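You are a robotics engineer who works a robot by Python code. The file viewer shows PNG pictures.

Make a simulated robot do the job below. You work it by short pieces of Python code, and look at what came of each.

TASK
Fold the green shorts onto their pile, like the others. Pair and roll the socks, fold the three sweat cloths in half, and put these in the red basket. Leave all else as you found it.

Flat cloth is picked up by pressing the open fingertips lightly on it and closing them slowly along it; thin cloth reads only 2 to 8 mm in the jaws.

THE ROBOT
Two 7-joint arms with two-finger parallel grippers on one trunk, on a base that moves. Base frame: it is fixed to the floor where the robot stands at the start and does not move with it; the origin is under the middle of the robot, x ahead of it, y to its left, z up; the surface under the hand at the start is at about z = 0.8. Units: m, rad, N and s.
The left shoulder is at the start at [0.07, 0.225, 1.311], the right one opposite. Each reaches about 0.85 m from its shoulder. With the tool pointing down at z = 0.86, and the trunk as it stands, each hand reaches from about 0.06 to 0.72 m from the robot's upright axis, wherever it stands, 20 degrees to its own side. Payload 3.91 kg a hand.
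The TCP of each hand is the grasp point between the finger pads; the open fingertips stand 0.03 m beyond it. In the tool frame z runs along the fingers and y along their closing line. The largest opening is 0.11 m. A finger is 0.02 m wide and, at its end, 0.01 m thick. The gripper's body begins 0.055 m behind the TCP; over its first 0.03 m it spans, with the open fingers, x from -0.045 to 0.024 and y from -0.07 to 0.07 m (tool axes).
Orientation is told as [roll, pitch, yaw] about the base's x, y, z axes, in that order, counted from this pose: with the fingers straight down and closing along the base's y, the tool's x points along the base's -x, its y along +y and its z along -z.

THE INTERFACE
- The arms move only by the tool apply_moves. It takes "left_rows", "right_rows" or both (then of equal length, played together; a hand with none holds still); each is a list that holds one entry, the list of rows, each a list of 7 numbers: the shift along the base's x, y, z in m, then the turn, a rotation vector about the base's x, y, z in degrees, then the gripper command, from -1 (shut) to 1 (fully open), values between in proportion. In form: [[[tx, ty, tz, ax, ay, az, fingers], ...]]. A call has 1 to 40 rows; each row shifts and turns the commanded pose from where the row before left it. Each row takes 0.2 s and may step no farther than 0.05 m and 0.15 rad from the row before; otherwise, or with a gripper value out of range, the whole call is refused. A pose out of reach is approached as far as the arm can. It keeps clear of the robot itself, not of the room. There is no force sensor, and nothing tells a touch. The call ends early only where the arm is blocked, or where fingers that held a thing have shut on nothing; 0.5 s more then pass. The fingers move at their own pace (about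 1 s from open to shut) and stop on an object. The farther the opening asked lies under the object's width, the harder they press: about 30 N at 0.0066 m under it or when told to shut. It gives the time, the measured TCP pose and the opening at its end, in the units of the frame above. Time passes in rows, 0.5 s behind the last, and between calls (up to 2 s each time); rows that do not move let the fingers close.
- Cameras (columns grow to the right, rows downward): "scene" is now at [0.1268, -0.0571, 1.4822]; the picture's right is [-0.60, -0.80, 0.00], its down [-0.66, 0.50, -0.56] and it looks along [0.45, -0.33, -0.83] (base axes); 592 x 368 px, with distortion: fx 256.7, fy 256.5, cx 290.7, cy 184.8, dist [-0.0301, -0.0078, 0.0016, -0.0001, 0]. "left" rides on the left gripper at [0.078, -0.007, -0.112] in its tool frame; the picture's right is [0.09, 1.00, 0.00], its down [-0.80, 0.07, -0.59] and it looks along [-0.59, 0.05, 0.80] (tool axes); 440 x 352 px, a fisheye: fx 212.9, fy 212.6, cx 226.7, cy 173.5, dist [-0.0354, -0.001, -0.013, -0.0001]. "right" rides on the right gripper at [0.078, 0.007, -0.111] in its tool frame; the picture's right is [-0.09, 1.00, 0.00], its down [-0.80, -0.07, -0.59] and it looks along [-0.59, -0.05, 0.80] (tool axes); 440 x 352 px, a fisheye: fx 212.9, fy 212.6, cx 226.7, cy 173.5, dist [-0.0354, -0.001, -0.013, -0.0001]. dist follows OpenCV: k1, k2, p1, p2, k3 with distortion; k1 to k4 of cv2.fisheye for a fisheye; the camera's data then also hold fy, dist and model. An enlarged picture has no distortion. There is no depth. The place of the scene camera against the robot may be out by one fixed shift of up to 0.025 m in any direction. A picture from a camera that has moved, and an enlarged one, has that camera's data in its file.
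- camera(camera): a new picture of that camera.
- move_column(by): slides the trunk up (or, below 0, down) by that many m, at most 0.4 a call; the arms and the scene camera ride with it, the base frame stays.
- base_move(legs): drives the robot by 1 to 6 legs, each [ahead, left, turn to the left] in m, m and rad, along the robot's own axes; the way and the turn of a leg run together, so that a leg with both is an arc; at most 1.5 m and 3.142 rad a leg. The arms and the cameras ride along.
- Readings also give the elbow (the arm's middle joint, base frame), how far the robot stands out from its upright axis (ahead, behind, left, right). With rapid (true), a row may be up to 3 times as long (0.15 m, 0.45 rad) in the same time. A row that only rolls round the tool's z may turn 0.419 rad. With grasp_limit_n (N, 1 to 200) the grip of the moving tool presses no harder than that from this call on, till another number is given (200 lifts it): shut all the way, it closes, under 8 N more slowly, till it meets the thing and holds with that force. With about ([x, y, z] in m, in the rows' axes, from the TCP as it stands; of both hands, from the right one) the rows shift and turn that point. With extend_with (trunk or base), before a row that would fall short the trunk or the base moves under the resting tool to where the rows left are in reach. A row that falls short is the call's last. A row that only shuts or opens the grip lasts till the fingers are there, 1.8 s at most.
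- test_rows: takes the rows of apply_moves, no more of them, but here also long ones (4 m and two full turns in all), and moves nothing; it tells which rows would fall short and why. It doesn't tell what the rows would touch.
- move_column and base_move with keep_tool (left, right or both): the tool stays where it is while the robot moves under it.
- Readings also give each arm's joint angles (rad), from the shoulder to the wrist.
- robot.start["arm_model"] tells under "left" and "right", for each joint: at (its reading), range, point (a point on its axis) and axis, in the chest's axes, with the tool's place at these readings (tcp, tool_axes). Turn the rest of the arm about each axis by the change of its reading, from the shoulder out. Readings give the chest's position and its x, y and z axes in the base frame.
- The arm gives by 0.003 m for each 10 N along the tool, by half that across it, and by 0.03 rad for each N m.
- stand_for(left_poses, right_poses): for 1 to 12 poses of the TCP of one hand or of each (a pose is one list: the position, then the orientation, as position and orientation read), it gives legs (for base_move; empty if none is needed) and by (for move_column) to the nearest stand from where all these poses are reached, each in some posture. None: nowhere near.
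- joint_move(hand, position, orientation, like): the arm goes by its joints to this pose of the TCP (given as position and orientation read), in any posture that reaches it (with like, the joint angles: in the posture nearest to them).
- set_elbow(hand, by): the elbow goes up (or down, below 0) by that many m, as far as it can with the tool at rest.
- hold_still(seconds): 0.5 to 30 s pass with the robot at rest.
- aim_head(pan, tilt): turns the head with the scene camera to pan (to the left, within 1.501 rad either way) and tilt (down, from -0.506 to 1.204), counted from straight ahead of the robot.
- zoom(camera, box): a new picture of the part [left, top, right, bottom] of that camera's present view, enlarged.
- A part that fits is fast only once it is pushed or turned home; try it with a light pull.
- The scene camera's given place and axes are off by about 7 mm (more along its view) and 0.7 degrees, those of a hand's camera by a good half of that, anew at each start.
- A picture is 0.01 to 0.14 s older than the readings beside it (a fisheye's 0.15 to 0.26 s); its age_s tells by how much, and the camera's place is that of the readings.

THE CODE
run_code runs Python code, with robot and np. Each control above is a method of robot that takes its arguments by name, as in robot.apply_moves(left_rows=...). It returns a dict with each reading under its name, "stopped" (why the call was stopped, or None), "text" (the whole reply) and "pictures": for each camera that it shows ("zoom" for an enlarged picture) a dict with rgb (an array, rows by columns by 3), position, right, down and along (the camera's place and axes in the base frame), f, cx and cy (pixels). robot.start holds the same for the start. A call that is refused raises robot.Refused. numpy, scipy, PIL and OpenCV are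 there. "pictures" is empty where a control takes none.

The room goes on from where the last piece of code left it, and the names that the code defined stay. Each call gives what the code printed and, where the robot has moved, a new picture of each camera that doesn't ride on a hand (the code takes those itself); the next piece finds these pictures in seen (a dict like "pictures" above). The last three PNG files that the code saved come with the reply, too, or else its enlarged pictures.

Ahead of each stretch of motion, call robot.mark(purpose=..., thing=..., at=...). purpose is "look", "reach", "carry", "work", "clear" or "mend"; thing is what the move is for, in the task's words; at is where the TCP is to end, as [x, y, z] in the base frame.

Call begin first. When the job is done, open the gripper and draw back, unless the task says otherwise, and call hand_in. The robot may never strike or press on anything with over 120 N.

Request:
begin()

```text
The code runs in /workdir/runs/start0.
clock: 0.0
left_position: [0.4427, -0.0163, 0.9271]
left_orientation: [0.0, 0.002, 0.0]
left_width: 0.1099
left_joint angles: [0.23, -0.101, -0.62, 1.642, 0.166, -1.892, 0.466]
left_elbow: [0.153, 0.183, 1.025]
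right_position: [0.3747, -0.5143, 1.0228]
right_orientation: [0.0, 0.002, 0.002]
right_width: 0.1099
right_joint angles: [-0.394, 2.356, -0.428, 1.852, -0.51, 0.471, 2.117]
right_elbow: [0.166, -0.443, 1.494]
trunk travel left (down, up): [-0.806, 0.134]
robot x, y, heading: [0.0011, -0.0003, 0.0]
stands out: [0.49, 0.26, 0.28, 0.58]
chest position: [0.0042, -0.0029, 1.3105]
chest axes: [[1.0, 0.0, -0.0032], [0.0, 1.0, 0.0022], [0.0032, -0.0022, 1.0]]
head pan, tilt: [-0.641, 0.974]
at 0 s; pictures: scene
```

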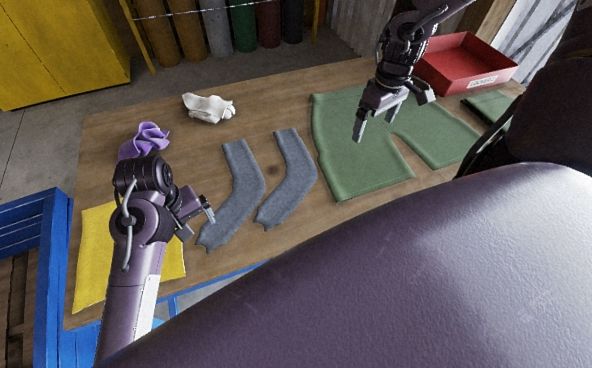

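```python
from PIL import Image
import json
print(robot.start.keys())
for k,v in robot.start.items():
    if k not in('pictures',): print(k, v)
for c in ['scene','left','right']:
    r=robot.camera(camera=c)
    p=r['pictures'][c]
    print({k:v for k,v in p.items() if k!='rgb'})
    Image.fromarray(p['rgb']).resize((p['rgb'].shape[1]*2,p['rgb'].shape[0]*2),Image.LANCZOS).save(c+'.png')
```

```text
dict_keys(['stopped', 'text', 'clock', 'left_position', 'left_orientation', 'left_width', 'left_joint angles', 'left_elbow', 'right_position', 'right_orientation', 'right_width', 'right_joint angles', 'right_elbow', 'trunk travel left (down, up)', 'robot x, y, heading', 'stands out', 'chest position', 'chest axes', 'head pan, tilt', 'pictures', 'arm_model'])
stopped None
text clock: 0.0
left_position: [0.4427, -0.0163, 0.9271]
left_orientation: [0.0, 0.002, 0.0]
left_width: 0.1099
left_joint angles: [0.23, -0.101, -0.62, 1.642, 0.166, -1.892, 0.466]
left_elbow: [0.153, 0.183, 1.025]
right_position: [0.3747, -0.5143, 1.0228]
right_orientation: [0.0, 0.002, 0.002]
right_width: 0.1099
right_joint angles: [-0.394, 2.356, -0.428, 1.852, -0.51, 0.471, 2.117]
right_elbow: [0.166, -0.443, 1.494]
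trunk travel left (down, up): [-0.806, 0.134]
robot x, y, heading: [0.0011, -0.0003, 0.0]
stands out: [0.49, 0.26, 0.28, 0.58]
chest position: [0.0042, -0.0029, 1.3105]
chest axes: [[1.0, 0.0, -0.0032], [0.0, 1.0, 0.0022], [0.0032, -0.0022, 1.0]]
head pan, tilt: [-0.641, 0.974]
clock 0.0
left_position [0.4427, -0.0163, 0.9271]
left_orientation [0.0, 0.002, 0.0]
left_width 0.1099
left_joint angles [0.23, -0.101, -0.62, 1.642, 0.166, -1.892, 0.466]
left_elbow [0.153, 0.183, 1.025]
right_position [0.3747, -0.5143, 1.0228]
right_orientation [0.0, 0.002, 0.002]
right_width 0.1099
right_joint angles [-0.394, 2.356, -0.428, 1.852, -0.51, 0.471, 2.117]
right_elbow [0.166, -0.443, 1.494]
trunk travel left (down, up) [-0.806, 0.134]
robot x, y, heading [0.0011, -0.0003, 0.0]
stands out [0.49, 0.26, 0.28, 0.58]
chest position [0.0042, -0.0029, 1.3105]
chest axes [[1.0, 0.0, -0.0032], [0.0, 1.0, 0.0022], [0.0032, -0.0022, 1.0]]
head pan, tilt [-0.641, 0.974]
arm_model {'left': {'at': [0.22951, -0.10193, -0.61907, 1.64323, 0.16581, -1.89124, 0.46653], 'range': [[-1.15192, 2.96706], [-0.40143, 2.56563], [-2.56563, 2.56563], [0.03491, 2.51327], [-1.46608, 1.46608], [-2.00713, 2.00713], [-3.00197, 3.00197]], 'point': [[0.0658, 0.1579, 0.0001], [0.0658, 0.2279, -0.0001], [0.0865, 0.2186, -0.0872], [0.1502, 0.1852, -0.2855], [0.3726, 0.0205, -0.2144], [0.4361, -0.0115, -0.1904], [0.4363, -0.0117, -0.2454]], 'axis': [[0.0, -1.0, 0.0022], [0.973, 0.0005, 0.2306], [-0.2294, 0.104, 0.9678], [-0.5837, -0.8103, -0.0513], [-0.2852, 0.1454, 0.9474], [-0.4503, -0.8929, 0.0015], [-0.0041, 0.0038, 1.0]], 'slides': [False, False, False, False, False, False, False], 'tcp': [0.4368, -0.0122, -0.3804], 'tool_axes': [[-1.0, 0.0005, -0.0041], [0.0005, 1.0, -0.0038], [0.0041, -0.0038, -1.0]]}, 'right': {'at':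 [-0.3941, 2.35654, -0.42708, 1.85145, -0.50981, 0.47124, 2.11674], 'range': [[-1.15192, 2.96706], [-0.40143, 2.56563], [-2.56563, 2.56563], [0.03491, 2.51327], [-1.46608, 1.46608], [-2.00713, 2.00713], [-3.00197, 3.00197]], 'point': [[0.0658, -0.1521, 0.0007], [0.0658, -0.2221, 0.0009], [0.0901, -0.2856, 0.0599], [0.1613, -0.4396, 0.1852], [0.3492, -0.4797, -0.0262], [0.3672, -0.509, -0.0929], [0.3675, -0.5092, -0.1479]], 'axis': [[0.0, -1.0, 0.0022], [-0.9245, 0.0009, 0.3811], [0.2696, -0.7054, 0.6556], [0.6281, 0.6449, 0.4355], [0.4612, -0.7593, 0.4591], [0.8541, 0.5202, 0.0023], [0.005, -0.0038, -1.0]], 'slides': [False, False, False, False, False, False, False], 'tcp': [0.3682, -0.5098, -0.2829], 'tool_axes': [[-1.0, -0.0011, -0.005], [-0.0011, 1.0, -0.0038], [0.005, -0.0038, -1.0]]}}
{'position': array([ 0.1268, -0.0571,  1.4822]), 'right': array([-5.979e-01, -8.016e-01,  1.000e-04]), 'down': array([-0.6646,  0.4956, -0.5592]), 'along': array([ 0.4482, -0.3344, -0.829 ]), 'f': 256.7, 'cx': 290.7, 'cy': 184.8, 'fy': 256.5, 'dist': array([-0.0301, -0.0078,  0.0016, -0.0001,  0.    ]), 'model': 'radial', 'age_s': 0.05}
{'position': array([ 0.3637, -0.0234,  1.0395]), 'right': array([-0.0856,  0.9964,  0.0011]), 'down': array([0.8026, 0.0683, 0.5926]), 'along': array([ 0.5904,  0.0516, -0.8055]), 'f': 212.9, 'cx': 226.7, 'cy': 173.5, 'fy': 212.6, 'dist': array([-0.0354, -0.001 , -0.013 , -0.0001]), 'model': 'fisheye', 'age_s': 0.237}
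{'position': array([ 0.297 , -0.5083,  1.1352]), 'right': array([8.88e-02, 9.96e-01, 6.00e-04]), 'down': array([ 0.8017, -0.0718,  0.5934]), 'along': array([ 0.5911, -0.0522, -0.8049]), 'f': 212.9, 'cx': 226.7, 'cy': 173.5, 'fy': 212.6, 'dist': array([-0.0354, -0.001 , -0.013 , -0.0001]), 'model': 'fisheye', 'age_s': 0.221}
at 0 s; pictures: scene.png, left.png, right.png
```

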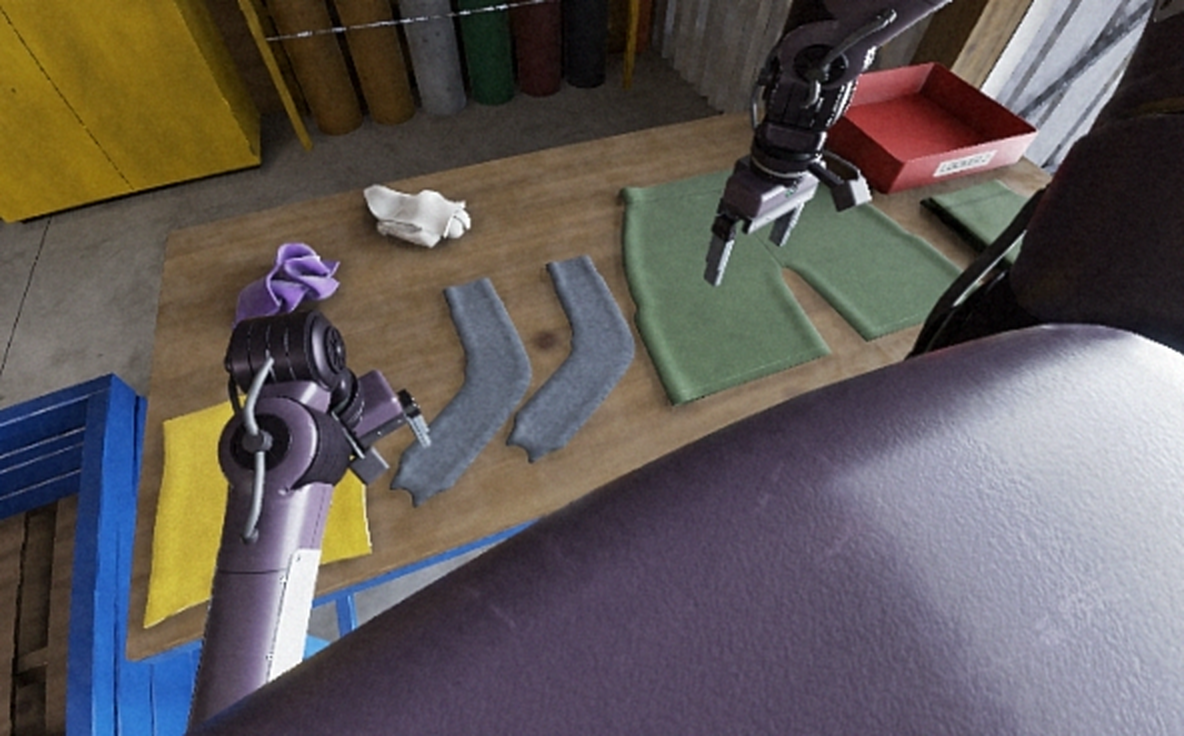

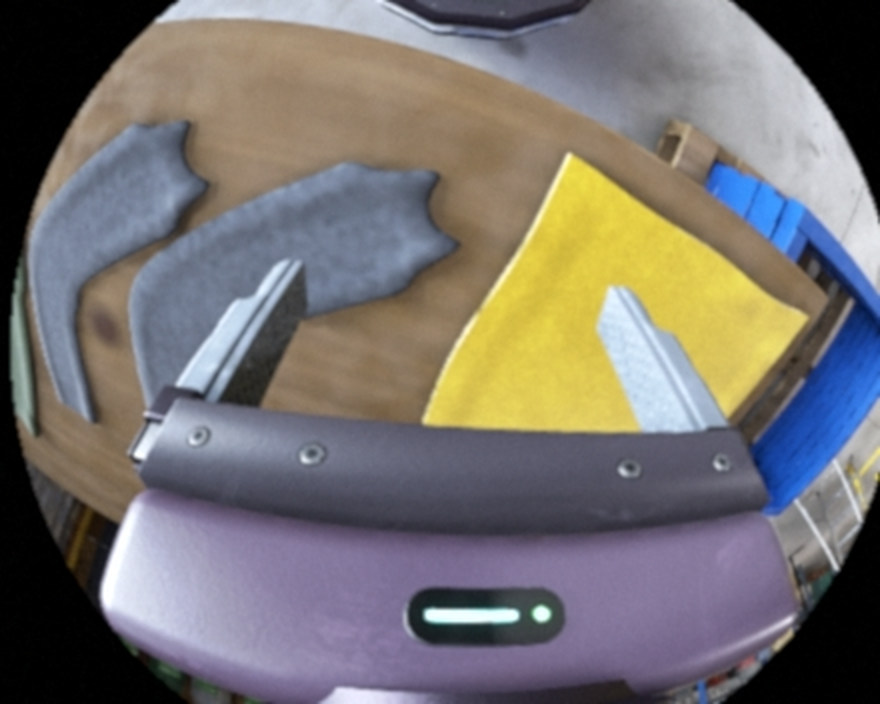

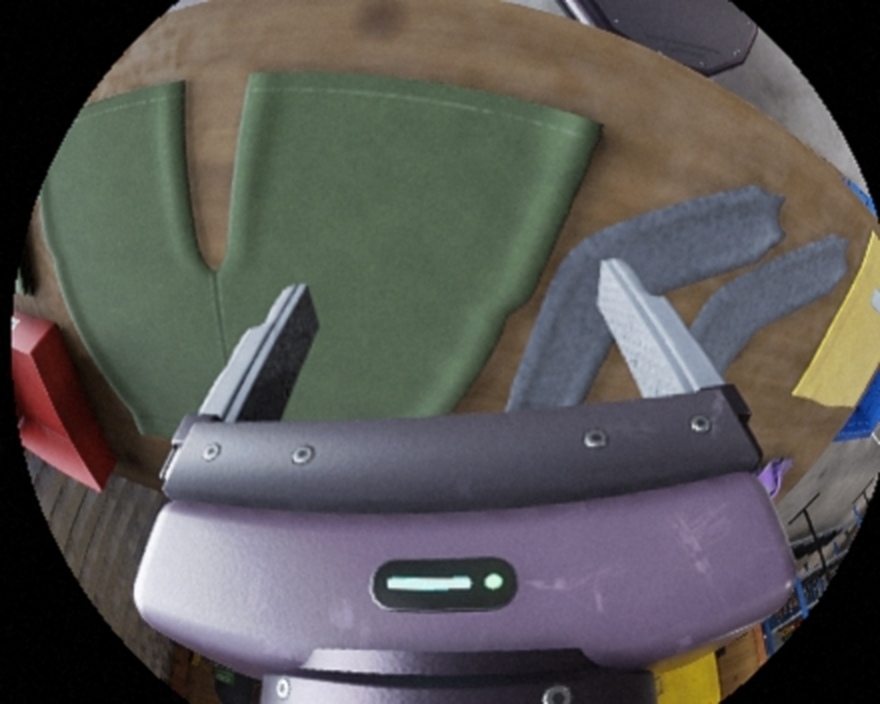

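```python
import cv2
from scipy.spatial.transform import Rotation as Rot
def rays(p, uv):
    uv=np.atleast_2d(np.array(uv,float))
    fy=p.get('fy',p['f'])
    K=np.array([[p['f'],0,p['cx']],[0,fy,p['cy']],[0,0,1]])
    d=p.get('dist')
    if d is None or p.get('model') is None:
        n=(uv-[p['cx'],p['cy']])/[p['f'],fy]
    elif p['model']=='fisheye':
        n=cv2.fisheye.undistortPoints(uv.reshape(-1,1,2),K,np.array(d,float)).reshape(-1,2)
    else:
        n=cv2.undistortPoints(uv.reshape(-1,1,2),K,np.array(d,float)).reshape(-1,2)
    return n[:,:1]*p['right']+n[:,1:]*p['down']+p['along']
def onz(p,uv,z=0.8):
    r=rays(p,uv); t=(z-p['position'][2])/r[:,2]
    return p['position']+r*t[:,None]
def proj(p,X):
    X=np.atleast_2d(np.array(X,float))-p['position']
    c=np.stack([X@p['right'],X@p['down'],X@p['along']],1)
    fy=p.get('fy',p['f']); d=p.get('dist')
    if d is not None and p.get('model')=='fisheye':
        rr=np.hypot(c[:,0],c[:,1])+1e-12; th=np.arctan2(rr,c[:,2])
        td=th*(1+d[0]*th**2+d[1]*th**4+d[2]*th**6+d[3]*th**8)
        x=c[:,0]/rr*td; y=c[:,1]/rr*td
        bad=th>1.35
    else:
        x=c[:,0]/c[:,2]; y=c[:,1]/c[:,2]; bad=(c[:,2]<=0.01)
        if d is not None and p.get('model') is not None:
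            r2=x*x+y*y; bad|=r2>2.5
            k=1+d[0]*r2+d[1]*r2**2+d[4]*r2**3
            x,y=x*k+2*d[2]*x*y+d[3]*(r2+2*x*x), y*k+d[2]*(r2+2*y*y)+2*d[3]*x*y
    uv=np.stack([x*p['f']+p['cx'],y*fy+p['cy']],1); uv[bad]=-1e4
    return uv
def ortho(p,xr,yr,z=0.8,res=0.001,name=None,grid=0.05):
    # top view: up=+x, left=+y
    xs=np.arange(xr[1],xr[0],-res); ys=np.arange(yr[1],yr[0],-res)
    X,Y=np.meshgrid(xs,ys,indexing='ij')
    uv=proj(p,np.stack([X.ravel(),Y.ravel(),np.full(X.size,z)],1)).astype(np.float32).reshape(X.shape+(2,))
    im=cv2.remap(np.ascontiguousarray(p['rgb']),uv[...,0],uv[...,1],cv2.INTER_CUBIC)
    if grid:
        ov=im.copy()
        for x in np.arange(np.ceil(xr[0]/grid)*grid,xr[1],grid):
            i=int(round((xr[1]-x)/res)); cv2.line(ov,(0,i),(im.shape[1],i),(255,255,255),1)
        for y in np.arange(np.ceil(yr[0]/grid)*grid,yr[1],grid):
            j=int(round((yr[1]-y)/res)); cv2.line(ov,(j,0),(j,im.shape[0]),(255,255,255),1)
        im=cv2.addWeighted(im,0.8,ov,0.2,0)
        for x in np.arange(np.ceil(xr[0]/grid)*grid,xr[1],grid):
            i=int(round((xr[1]-x)/res)); cv2.putText(im,'%.2f'%x,(2,i-2),0,0.4,(255,255,0),1)
        for y in np.arange(np.ceil(yr[0]/grid)*grid,yr[1],grid):
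            j=int(round((yr[1]-y)/res)); cv2.putText(im,'%.2f'%y,(j-14,12),0,0.35,(0,255,255),1)
    if name: Image.fromarray(im).save(name)
    return im
def cam(c): return robot.camera(camera=c)['pictures'][c]
def zoom(c,box,name=None):
    p=robot.zoom(camera=c,box=box)['pictures']['zoom']
    if name: Image.fromarray(p['rgb']).save(name)
    return p
def save(p,name,s=2):
    Image.fromarray(p['rgb']).resize((int(p['rgb'].shape[1]*s),int(p['rgb'].shape[0]*s)),Image.LANCZOS).save(name)
np.set_printoptions(precision=4,suppress=True)
S0=cam('scene');L0=cam('left');R0=cam('right')
ortho(S0,(0.1,0.95),(-1.3,0.4),name='o.png',res=0.0013,grid=0.1)
z=zoom('scene',[400,20,560,140],'z1.png'); print(z['rgb'].shape,{k:v for k,v in z.items() if k!='rgb'})
z=zoom('scene',[100,70,260,190],'z2.png')
```

```text
(373, 592, 3) {'position': array([ 0.1268, -0.0571,  1.4822]), 'right': array([-0.5979, -0.8016,  0.0001]), 'down': array([-0.6646,  0.4956, -0.5592]), 'along': array([ 0.4482, -0.3344, -0.829 ]), 'f': 708.5, 'cx': -261.0, 'cy': 498.0, 'age_s': 0.05}
at 0 s; pictures: o.png, z1.png, z2.png
```

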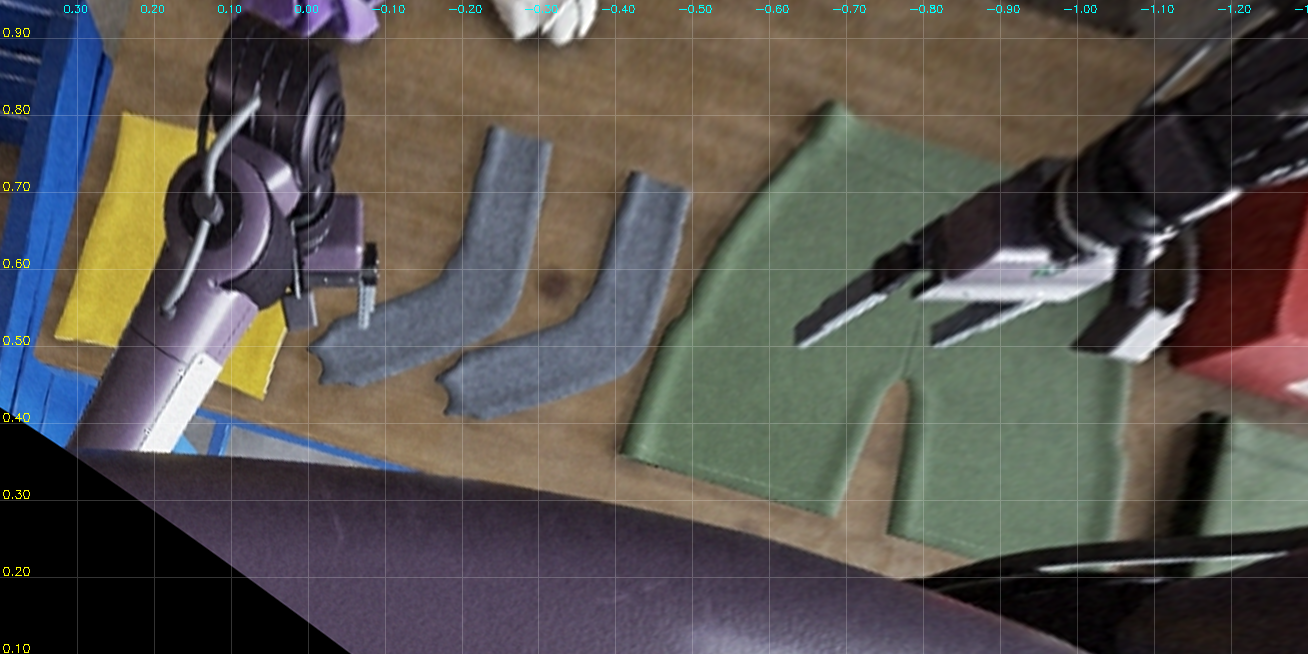

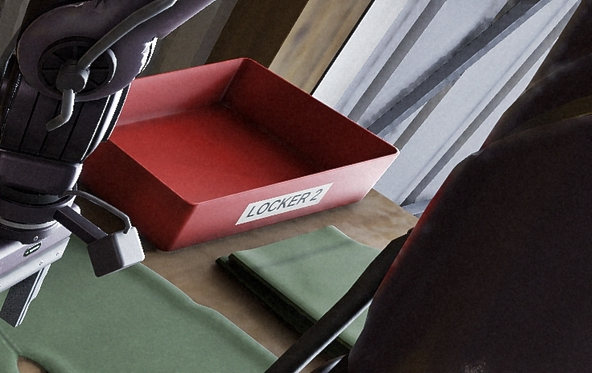

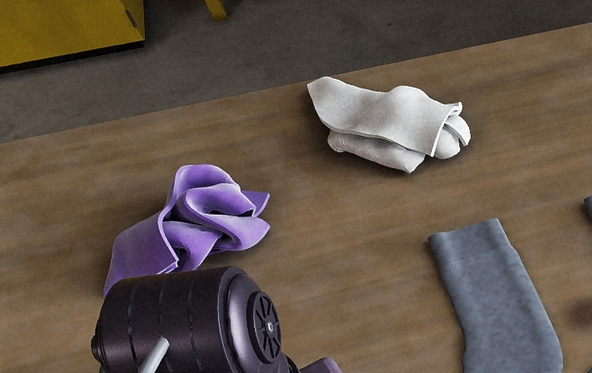

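```python
a=ortho(S0,(0.1,0.95),(-1.1,0.4),res=0.0013,grid=0.1)
b=ortho(L0,(0.1,0.95),(-1.1,0.4),res=0.0013,grid=0.1,name='l.png')
c=ortho(R0,(0.1,0.95),(-1.1,0.4),res=0.0013,grid=0.1,name='r.png')
def tri(obs):
    A=np.zeros((3,3));b=np.zeros(3)
    rs=[]
    for p,uv in obs:
        r=rays(p,uv)[0]; r/=np.linalg.norm(r); M=np.eye(3)-np.outer(r,r); A+=M; b+=M@p['position']; rs.append((M,p['position']))
    X=np.linalg.solve(A,b)
    return X,[round(float(np.linalg.norm(M@(X-o))),4) for M,o in rs]
print(tri([(S0,(371/2,553/2)),(L0,(570/2,152/2))]))
print(tri([(S0,(146/2,627/2)),(L0,(808/2,316/2))]))
print(tri([(S0,(673/2,404/2)),(R0,(603/2,124/2))]))
print(tri([(S0,(831/2,353/2)),(R0,(249/2,73/2))]))
print(tri([(S0,(786/2,267/2)),(R0,(215/2,272/2))]))
print(tri([(S0,(391/2,487/2)),(L0,(460/2,243/2))]))
```

```text
(array([0.3907, 0.0359, 0.8735]), [0.0113, 0.0113])
(array([0.4919, 0.3194, 0.8027]), [0.0149, 0.0149])
(array([ 0.342 , -0.3968,  0.823 ]), [0.0105, 0.0105])
(array([ 0.2635, -0.6451,  0.8451]), [0.0038, 0.0038])
(array([ 0.41  , -0.7005,  0.8729]), [0.0077, 0.0077])
(array([ 0.3538, -0.0238,  1.0633]), [0.0009, 0.0009])
at 0 s; pictures: l.png, r.png
```

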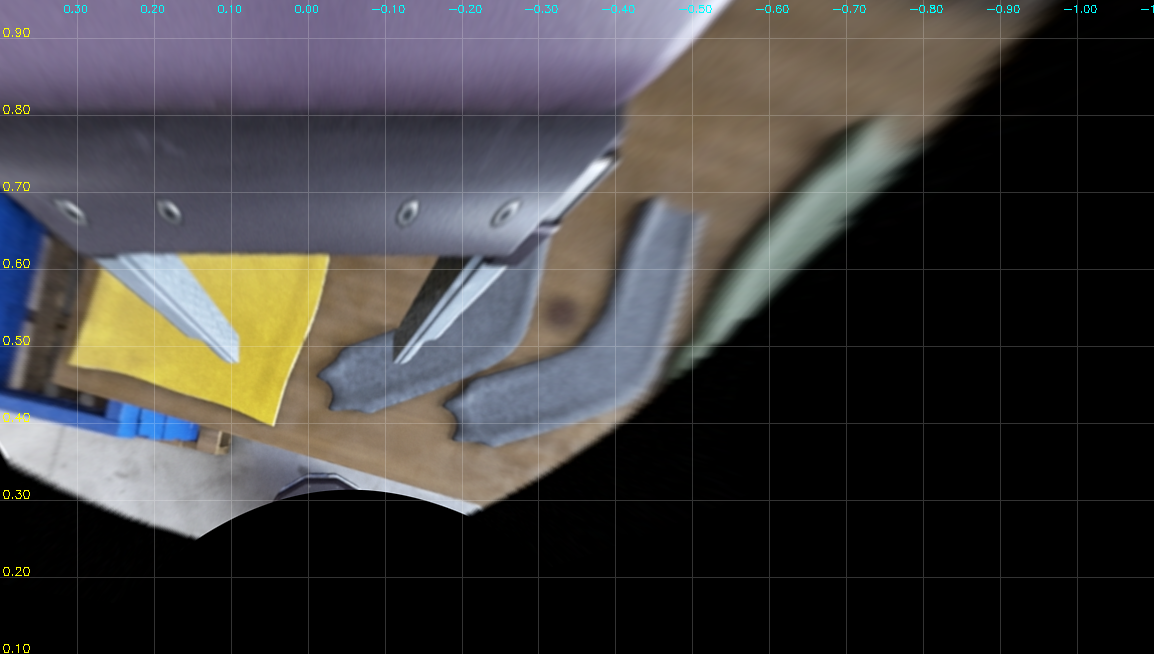

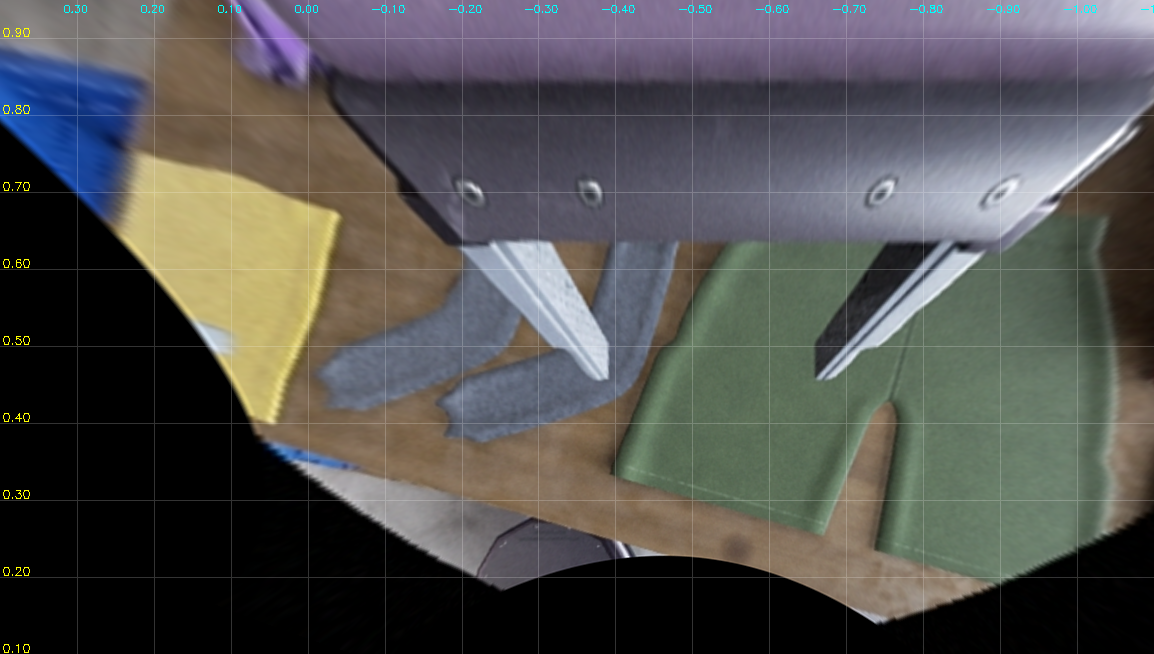

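```python
import time
robot.mark(purpose='look',thing='sweat cloths and table',at=[0.4427,-0.0163,0.9271])
r=robot.aim_head(pan=0.0,tilt=0.95)
print(r['text'])
S1=cam('scene'); print({k:v for k,v in S1.items() if k!='rgb'})
save(S1,'s.png')
ortho(S1,(0.2,1.25),(-1.0,0.6),res=0.0014,grid=0.1,name='o.png')
```

```text
clock: 1.4
left_position: [0.443, -0.0167, 0.9274]
left_orientation: [0.002, 0.004, 0.0]
left_width: 0.1099
left_joint angles: [0.232, -0.103, -0.62, 1.641, 0.166, -1.894, 0.468]
left_elbow: [0.154, 0.183, 1.025]
right_position: [0.3743, -0.5142, 1.0226]
right_orientation: [0.002, 0.002, 0.002]
right_width: 0.1099
right_joint angles: [-0.394, 2.356, -0.428, 1.852, -0.51, 0.473, 2.115]
right_elbow: [0.166, -0.443, 1.494]
trunk travel left (down, up): [-0.806, 0.134]
robot x, y, heading: [0.0011, -0.0003, 0.0]
stands out: [0.49, 0.26, 0.28, 0.58]
chest position: [0.0042, -0.0029, 1.3105]
chest axes: [[1.0, 0.0, -0.0032], [0.0, 1.0, 0.0022], [0.0032, -0.0022, 1.0]]
head pan, tilt: [-0.002, 0.949]
{'position': array([ 0.1468, -0.0035,  1.4845]), 'right': array([-0.0018, -1.    , -0.0022]), 'down': array([-0.8149,  0.0027, -0.5797]), 'along': array([ 0.5797,  0.0008, -0.8149]), 'f': 256.7, 'cx': 290.7, 'cy': 184.8, 'fy': 256.5, 'dist': array([-0.0301, -0.0078,  0.0016, -0.0001,  0.    ]), 'model': 'radial', 'age_s': 0.04}
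at 1 s; pictures: scene, s.png, o.png
```

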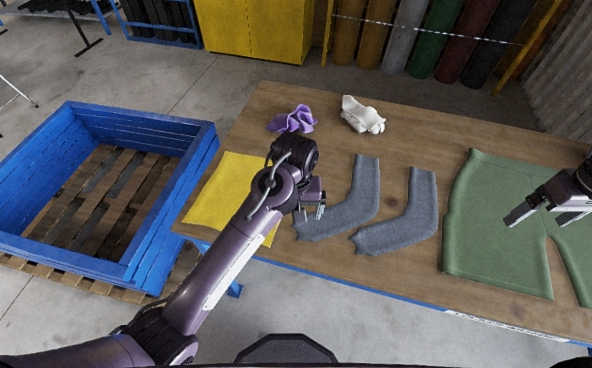

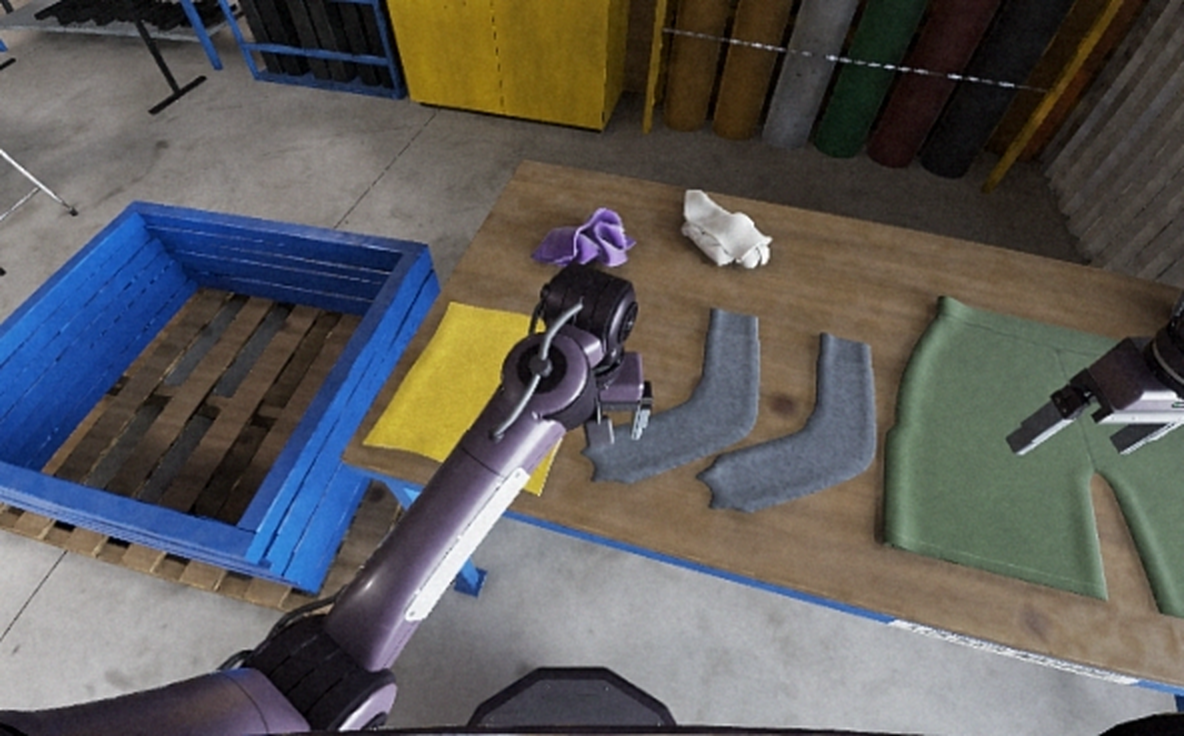

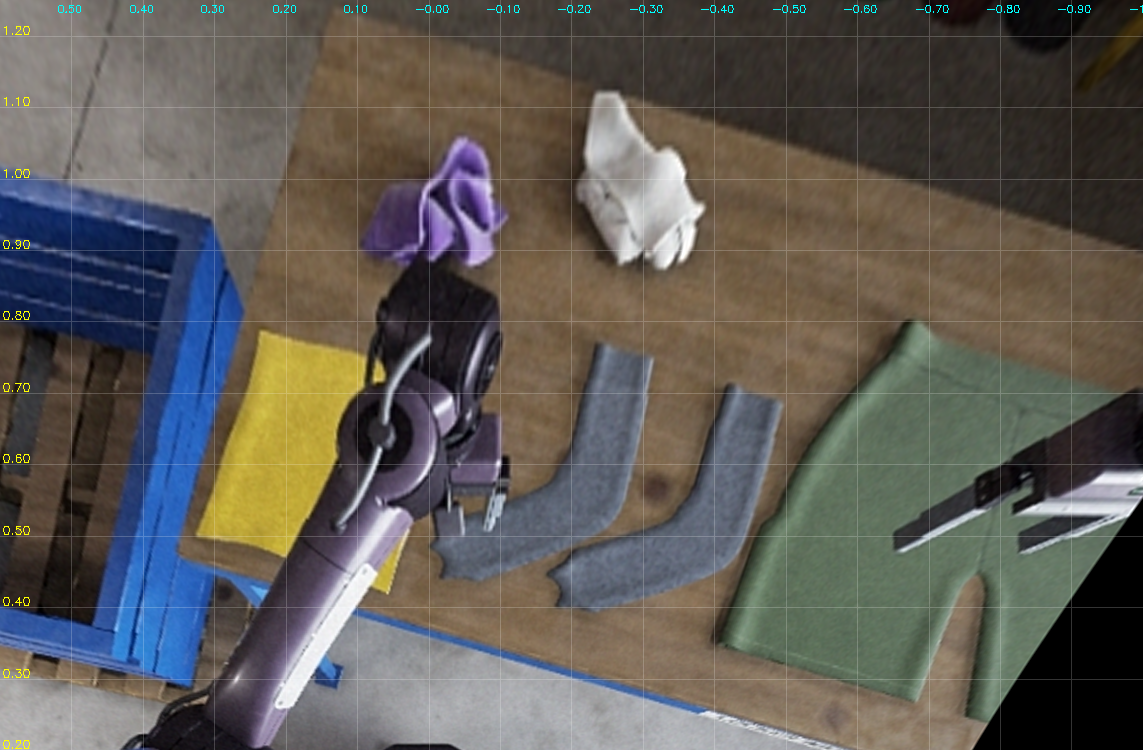

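```python
z=zoom('scene',[435,295,585,355],'z1.png')
zp=zoom('scene',[255,90,335,140],'z2.png')
zw=zoom('scene',[325,88,405,138],'z3.png')
```

```text
at 1 s; pictures: z1.png, z2.png, z3.png
```

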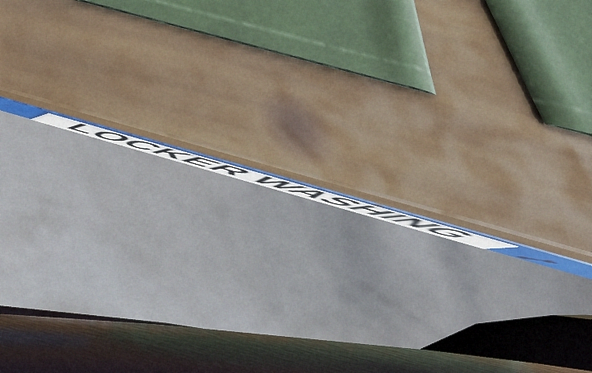

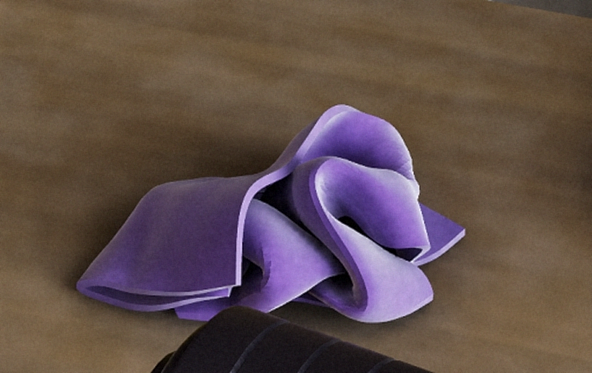

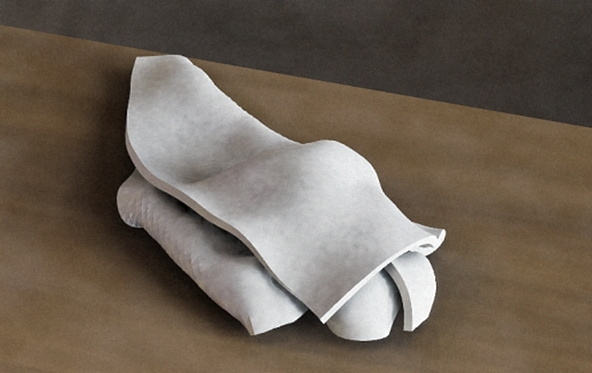

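```python
z=zoom('scene',[492,300,592,368],'z1.png')
z=zoom('scene',[160,220,300,310],'z2.png')
z=zoom('right',[180,0,400,100],'z3.png')
print(onz(S1,[(237,290)],0.0), onz(S1,[(171,230),(262,80),(590,345),(255,257),(590,143)],0.8))
```

```text
[[0.4911 0.2956 0.    ]] [[ 0.4726  0.3483  0.8   ]
 [ 1.2348  0.1299  0.8   ]
 [ 0.1557 -0.7295  0.8   ]
 [ 0.3919  0.0951  0.8   ]
 [ 0.8387 -1.2029  0.8   ]]
at 1 s; pictures: z1.png, z2.png, z3.png
```

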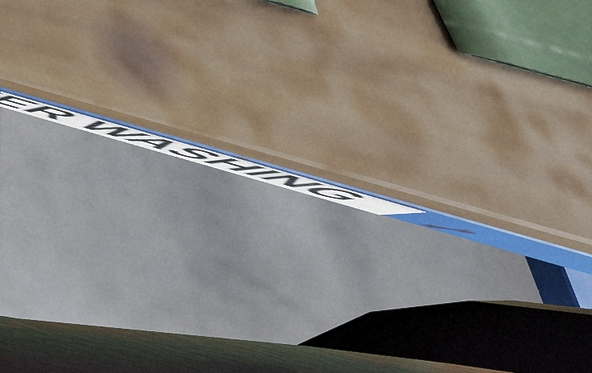

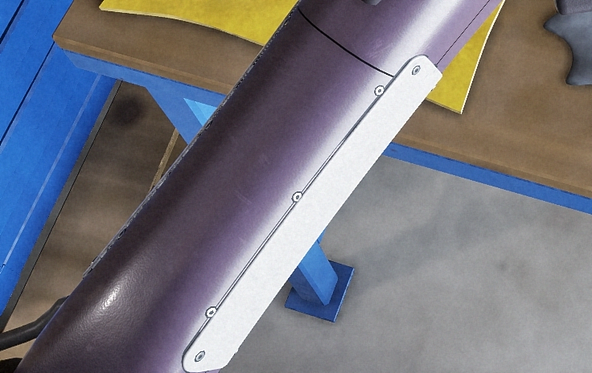

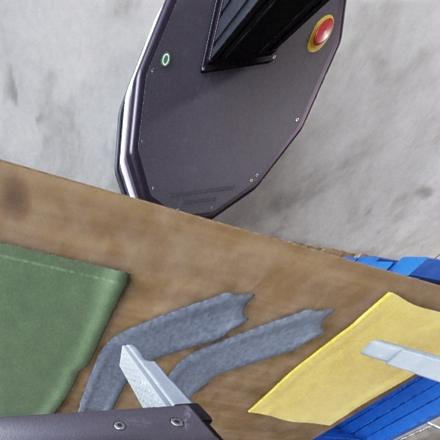

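```python
TH=np.radians(-16.3)
EU=np.array([np.cos(TH),np.sin(TH),0]); EV=np.array([-np.sin(TH),np.cos(TH),0]); EZ=np.array([0,0,1.])
RT=np.stack([EU,EV,EZ],1)
def W(u,v=None,z=None):
    if v is None: return np.array(u,float)@RT.T
    return u*EU+v*EV+z*EZ
def T(X): return np.array(X,float)@RT
ST=dict(robot.start); ST.update(r)
def upd(r):
    global ST
    ST.update({k:v for k,v in r.items() if k!='pictures'})
    if r.get('stopped'): print('STOPPED:',r['stopped'])
    return r
def leg_to(u,v,head=0.0):
    x,y,h=ST['robot x, y, heading']
    t=W(u,v,0)[:2]-np.array([x,y]); c,s=np.cos(h),np.sin(h)
    d=np.array([c*t[0]+s*t[1],-s*t[0]+c*t[1]]); ph=TH+head-h
    if abs(ph)>1e-4:
        M=np.array([[np.sin(ph),-(1-np.cos(ph))],[1-np.cos(ph),np.sin(ph)]])/ph
        d=np.linalg.solve(M,d)
    return [float(d[0]),float(d[1]),float(ph)]
def base_uv():
    x,y,h=ST['robot x, y, heading']; return T([x,y,0])[:2], np.degrees(h-TH)
print(T([[0.4726,0.3483,0],[1.2348,0.1299,0],[0.1557,-0.7295,0],[0.3919,0.0951,0],[0.8387,-1.2029,0]]))
leg=leg_to(0.135,-0.64); print(leg)
robot.mark(purpose='reach',thing='green shorts',at=W(0.578,-0.656,0.927).tolist())
r=upd(robot.base_move(legs=[leg])); print(r['text']); print(base_uv())
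S2=cam('scene');L2=cam('left');R2=cam('right')
save(S2,'s.png');save(L2,'l.png');save(R2,'r.png')
```

```text
[[ 0.3558  0.4669  0.    ]
 [ 1.1487  0.4712  0.    ]
 [ 0.3542 -0.6565  0.    ]
 [ 0.3495  0.2013  0.    ]
 [ 1.1426 -0.9192  0.    ]]
[0.041916646049818124, -0.654739176774041, -0.2844886680750757]
clock: 6.2
left_position: [0.366, -0.789, 0.927]
left_orientation: [0.002, 0.004, -0.293]
left_width: 0.1099
left_joint angles: [0.232, -0.103, -0.62, 1.641, 0.166, -1.892, 0.468]
left_elbow: [0.147, -0.514, 1.025]
right_position: [0.1574, -1.2461, 1.0223]
right_orientation: [0.003, 0.004, -0.291]
right_width: 0.1099
right_joint angles: [-0.396, 2.356, -0.426, 1.848, -0.51, 0.475, 2.115]
right_elbow: [-0.022, -1.117, 1.494]
trunk travel left (down, up): [-0.806, 0.134]
robot x, y, heading: [-0.0526, -0.6426, -0.292]
stands out: [0.49, 0.26, 0.28, 0.58]
chest position: [-0.0502, -0.6497, 1.3105]
chest axes: [[0.9577, -0.2878, -0.0033], [0.2878, 0.9577, 0.0027], [0.0024, -0.0036, 1.0]]
head pan, tilt: [-0.002, 0.949]
(array([ 0.1299, -0.6315]), np.float64(-0.4303676178200365))
at 6 s; pictures: scene, s.png, l.png, r.png
```

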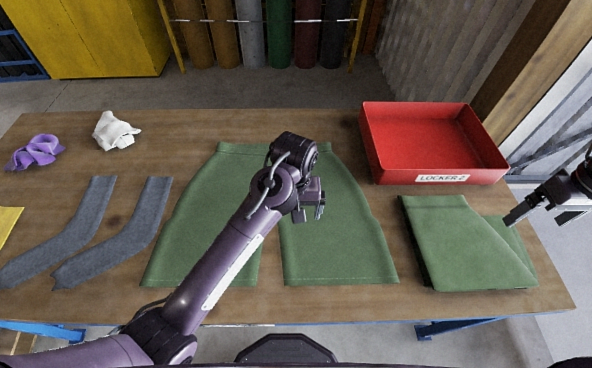

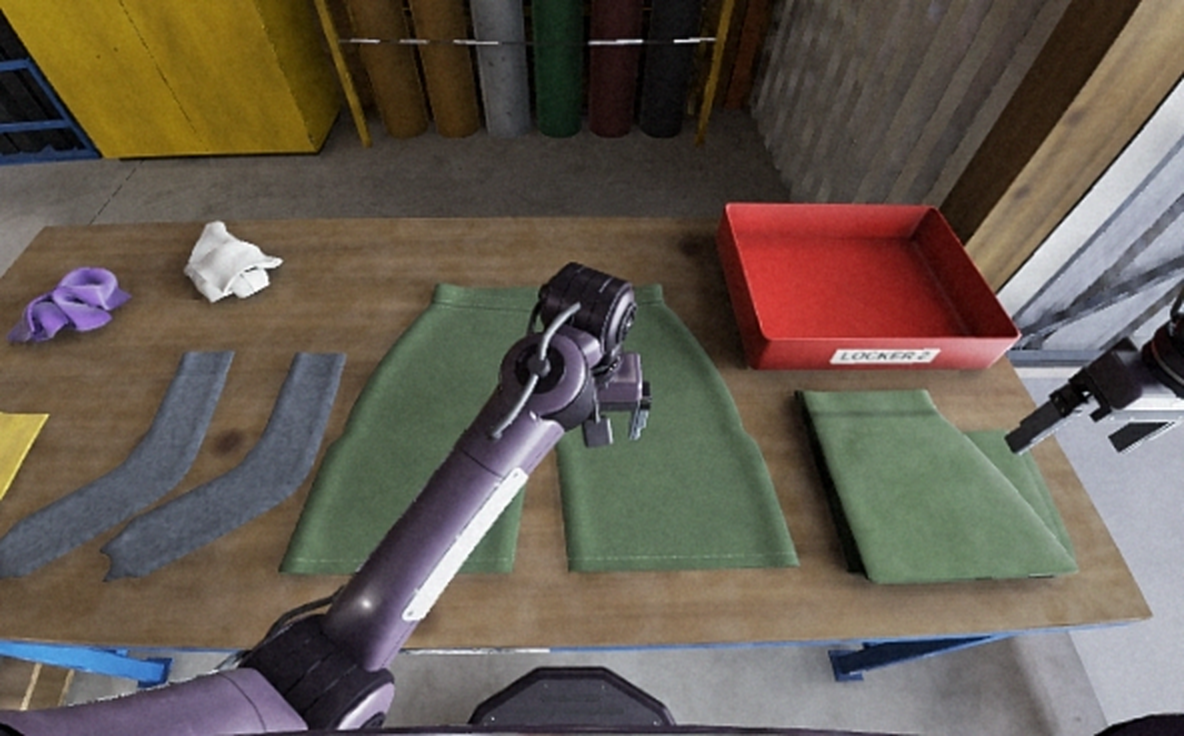

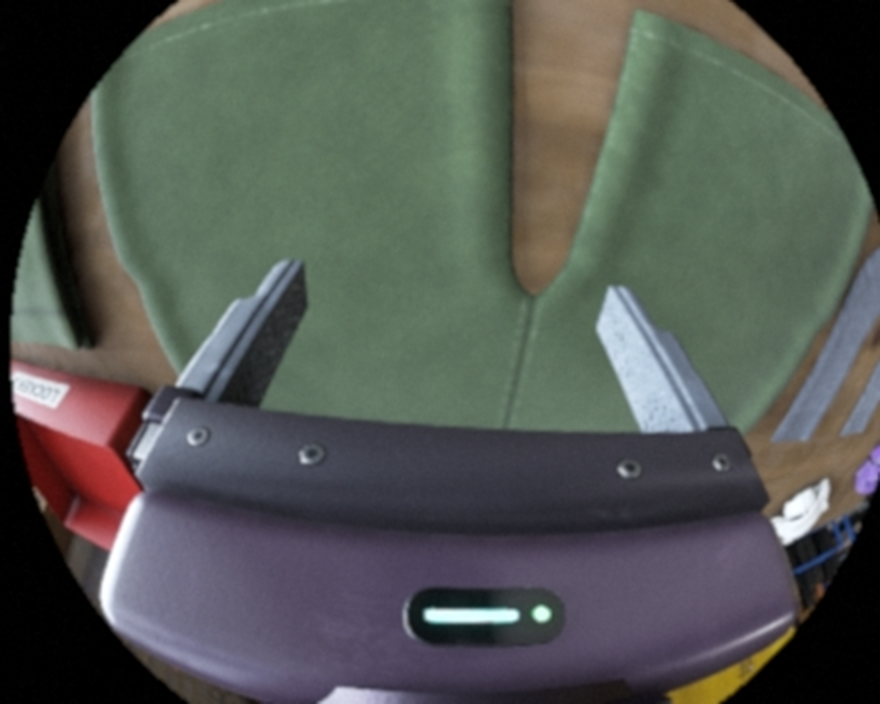

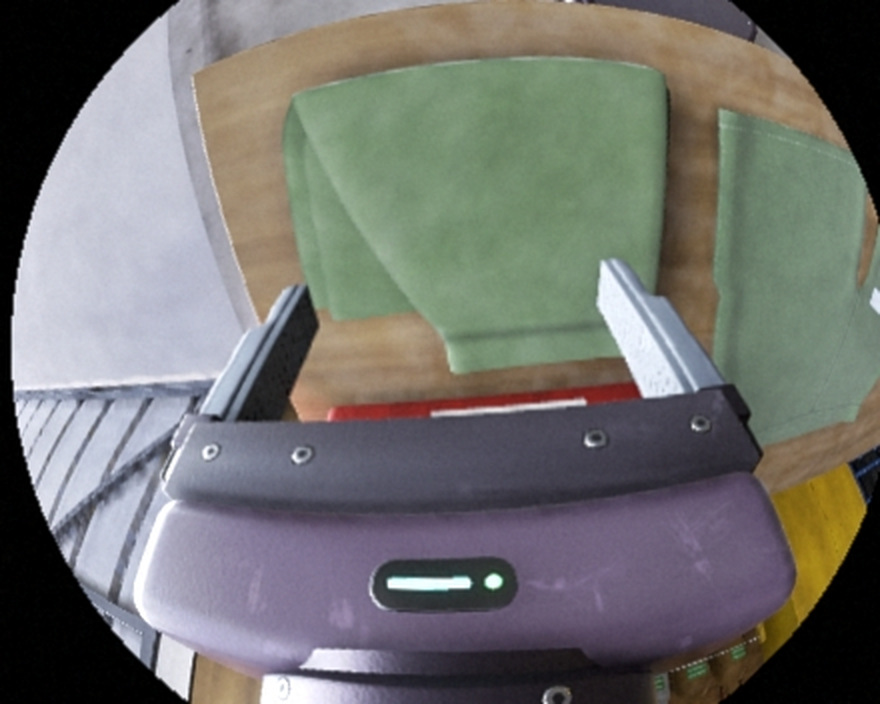

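```python
def orthoT(p,ur,vr,z=0.8,res=0.001,name=None,grid=0.05):
    q=dict(p)
    for k in ('position','right','down','along'): q[k]=T(p[k])
    return ortho(q,ur,vr,z,res,name,grid)
Z2=zoom('scene',[385,185,555,300],'z1.png')
z=zoom('left',[0,70,110,200],'z2.png')
z=zoom('right',[110,10,350,200],'z3.png')
```

```text
at 6 s; pictures: z1.png, z2.png, z3.png
```

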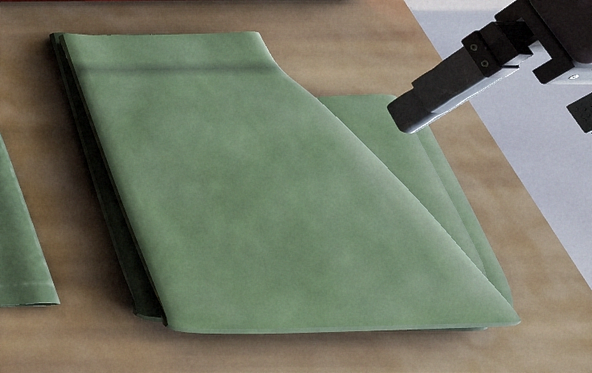

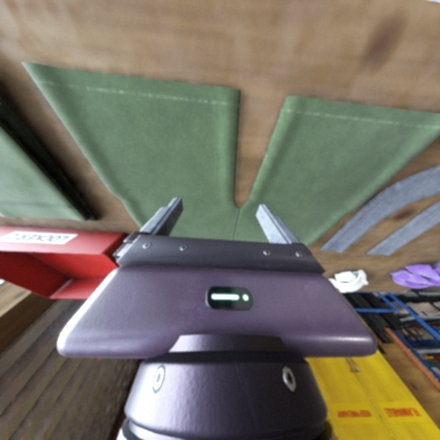

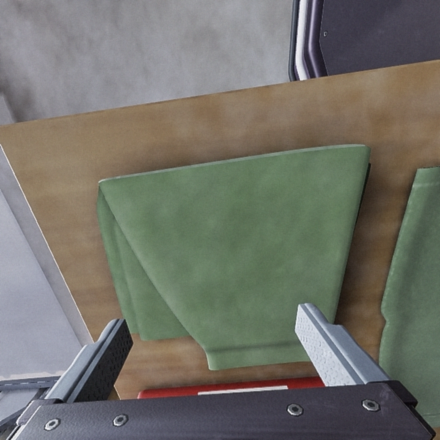

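```python
a=orthoT(S2,(0.3,1.2),(-1.5,-0.2),name='a.png')
a=orthoT(R2,(0.3,1.2),(-1.5,-0.2),name='b.png')
a=orthoT(L2,(0.3,1.2),(-1.5,-0.2),name='c.png')
```

```text
at 6 s; pictures: a.png, b.png, c.png
```

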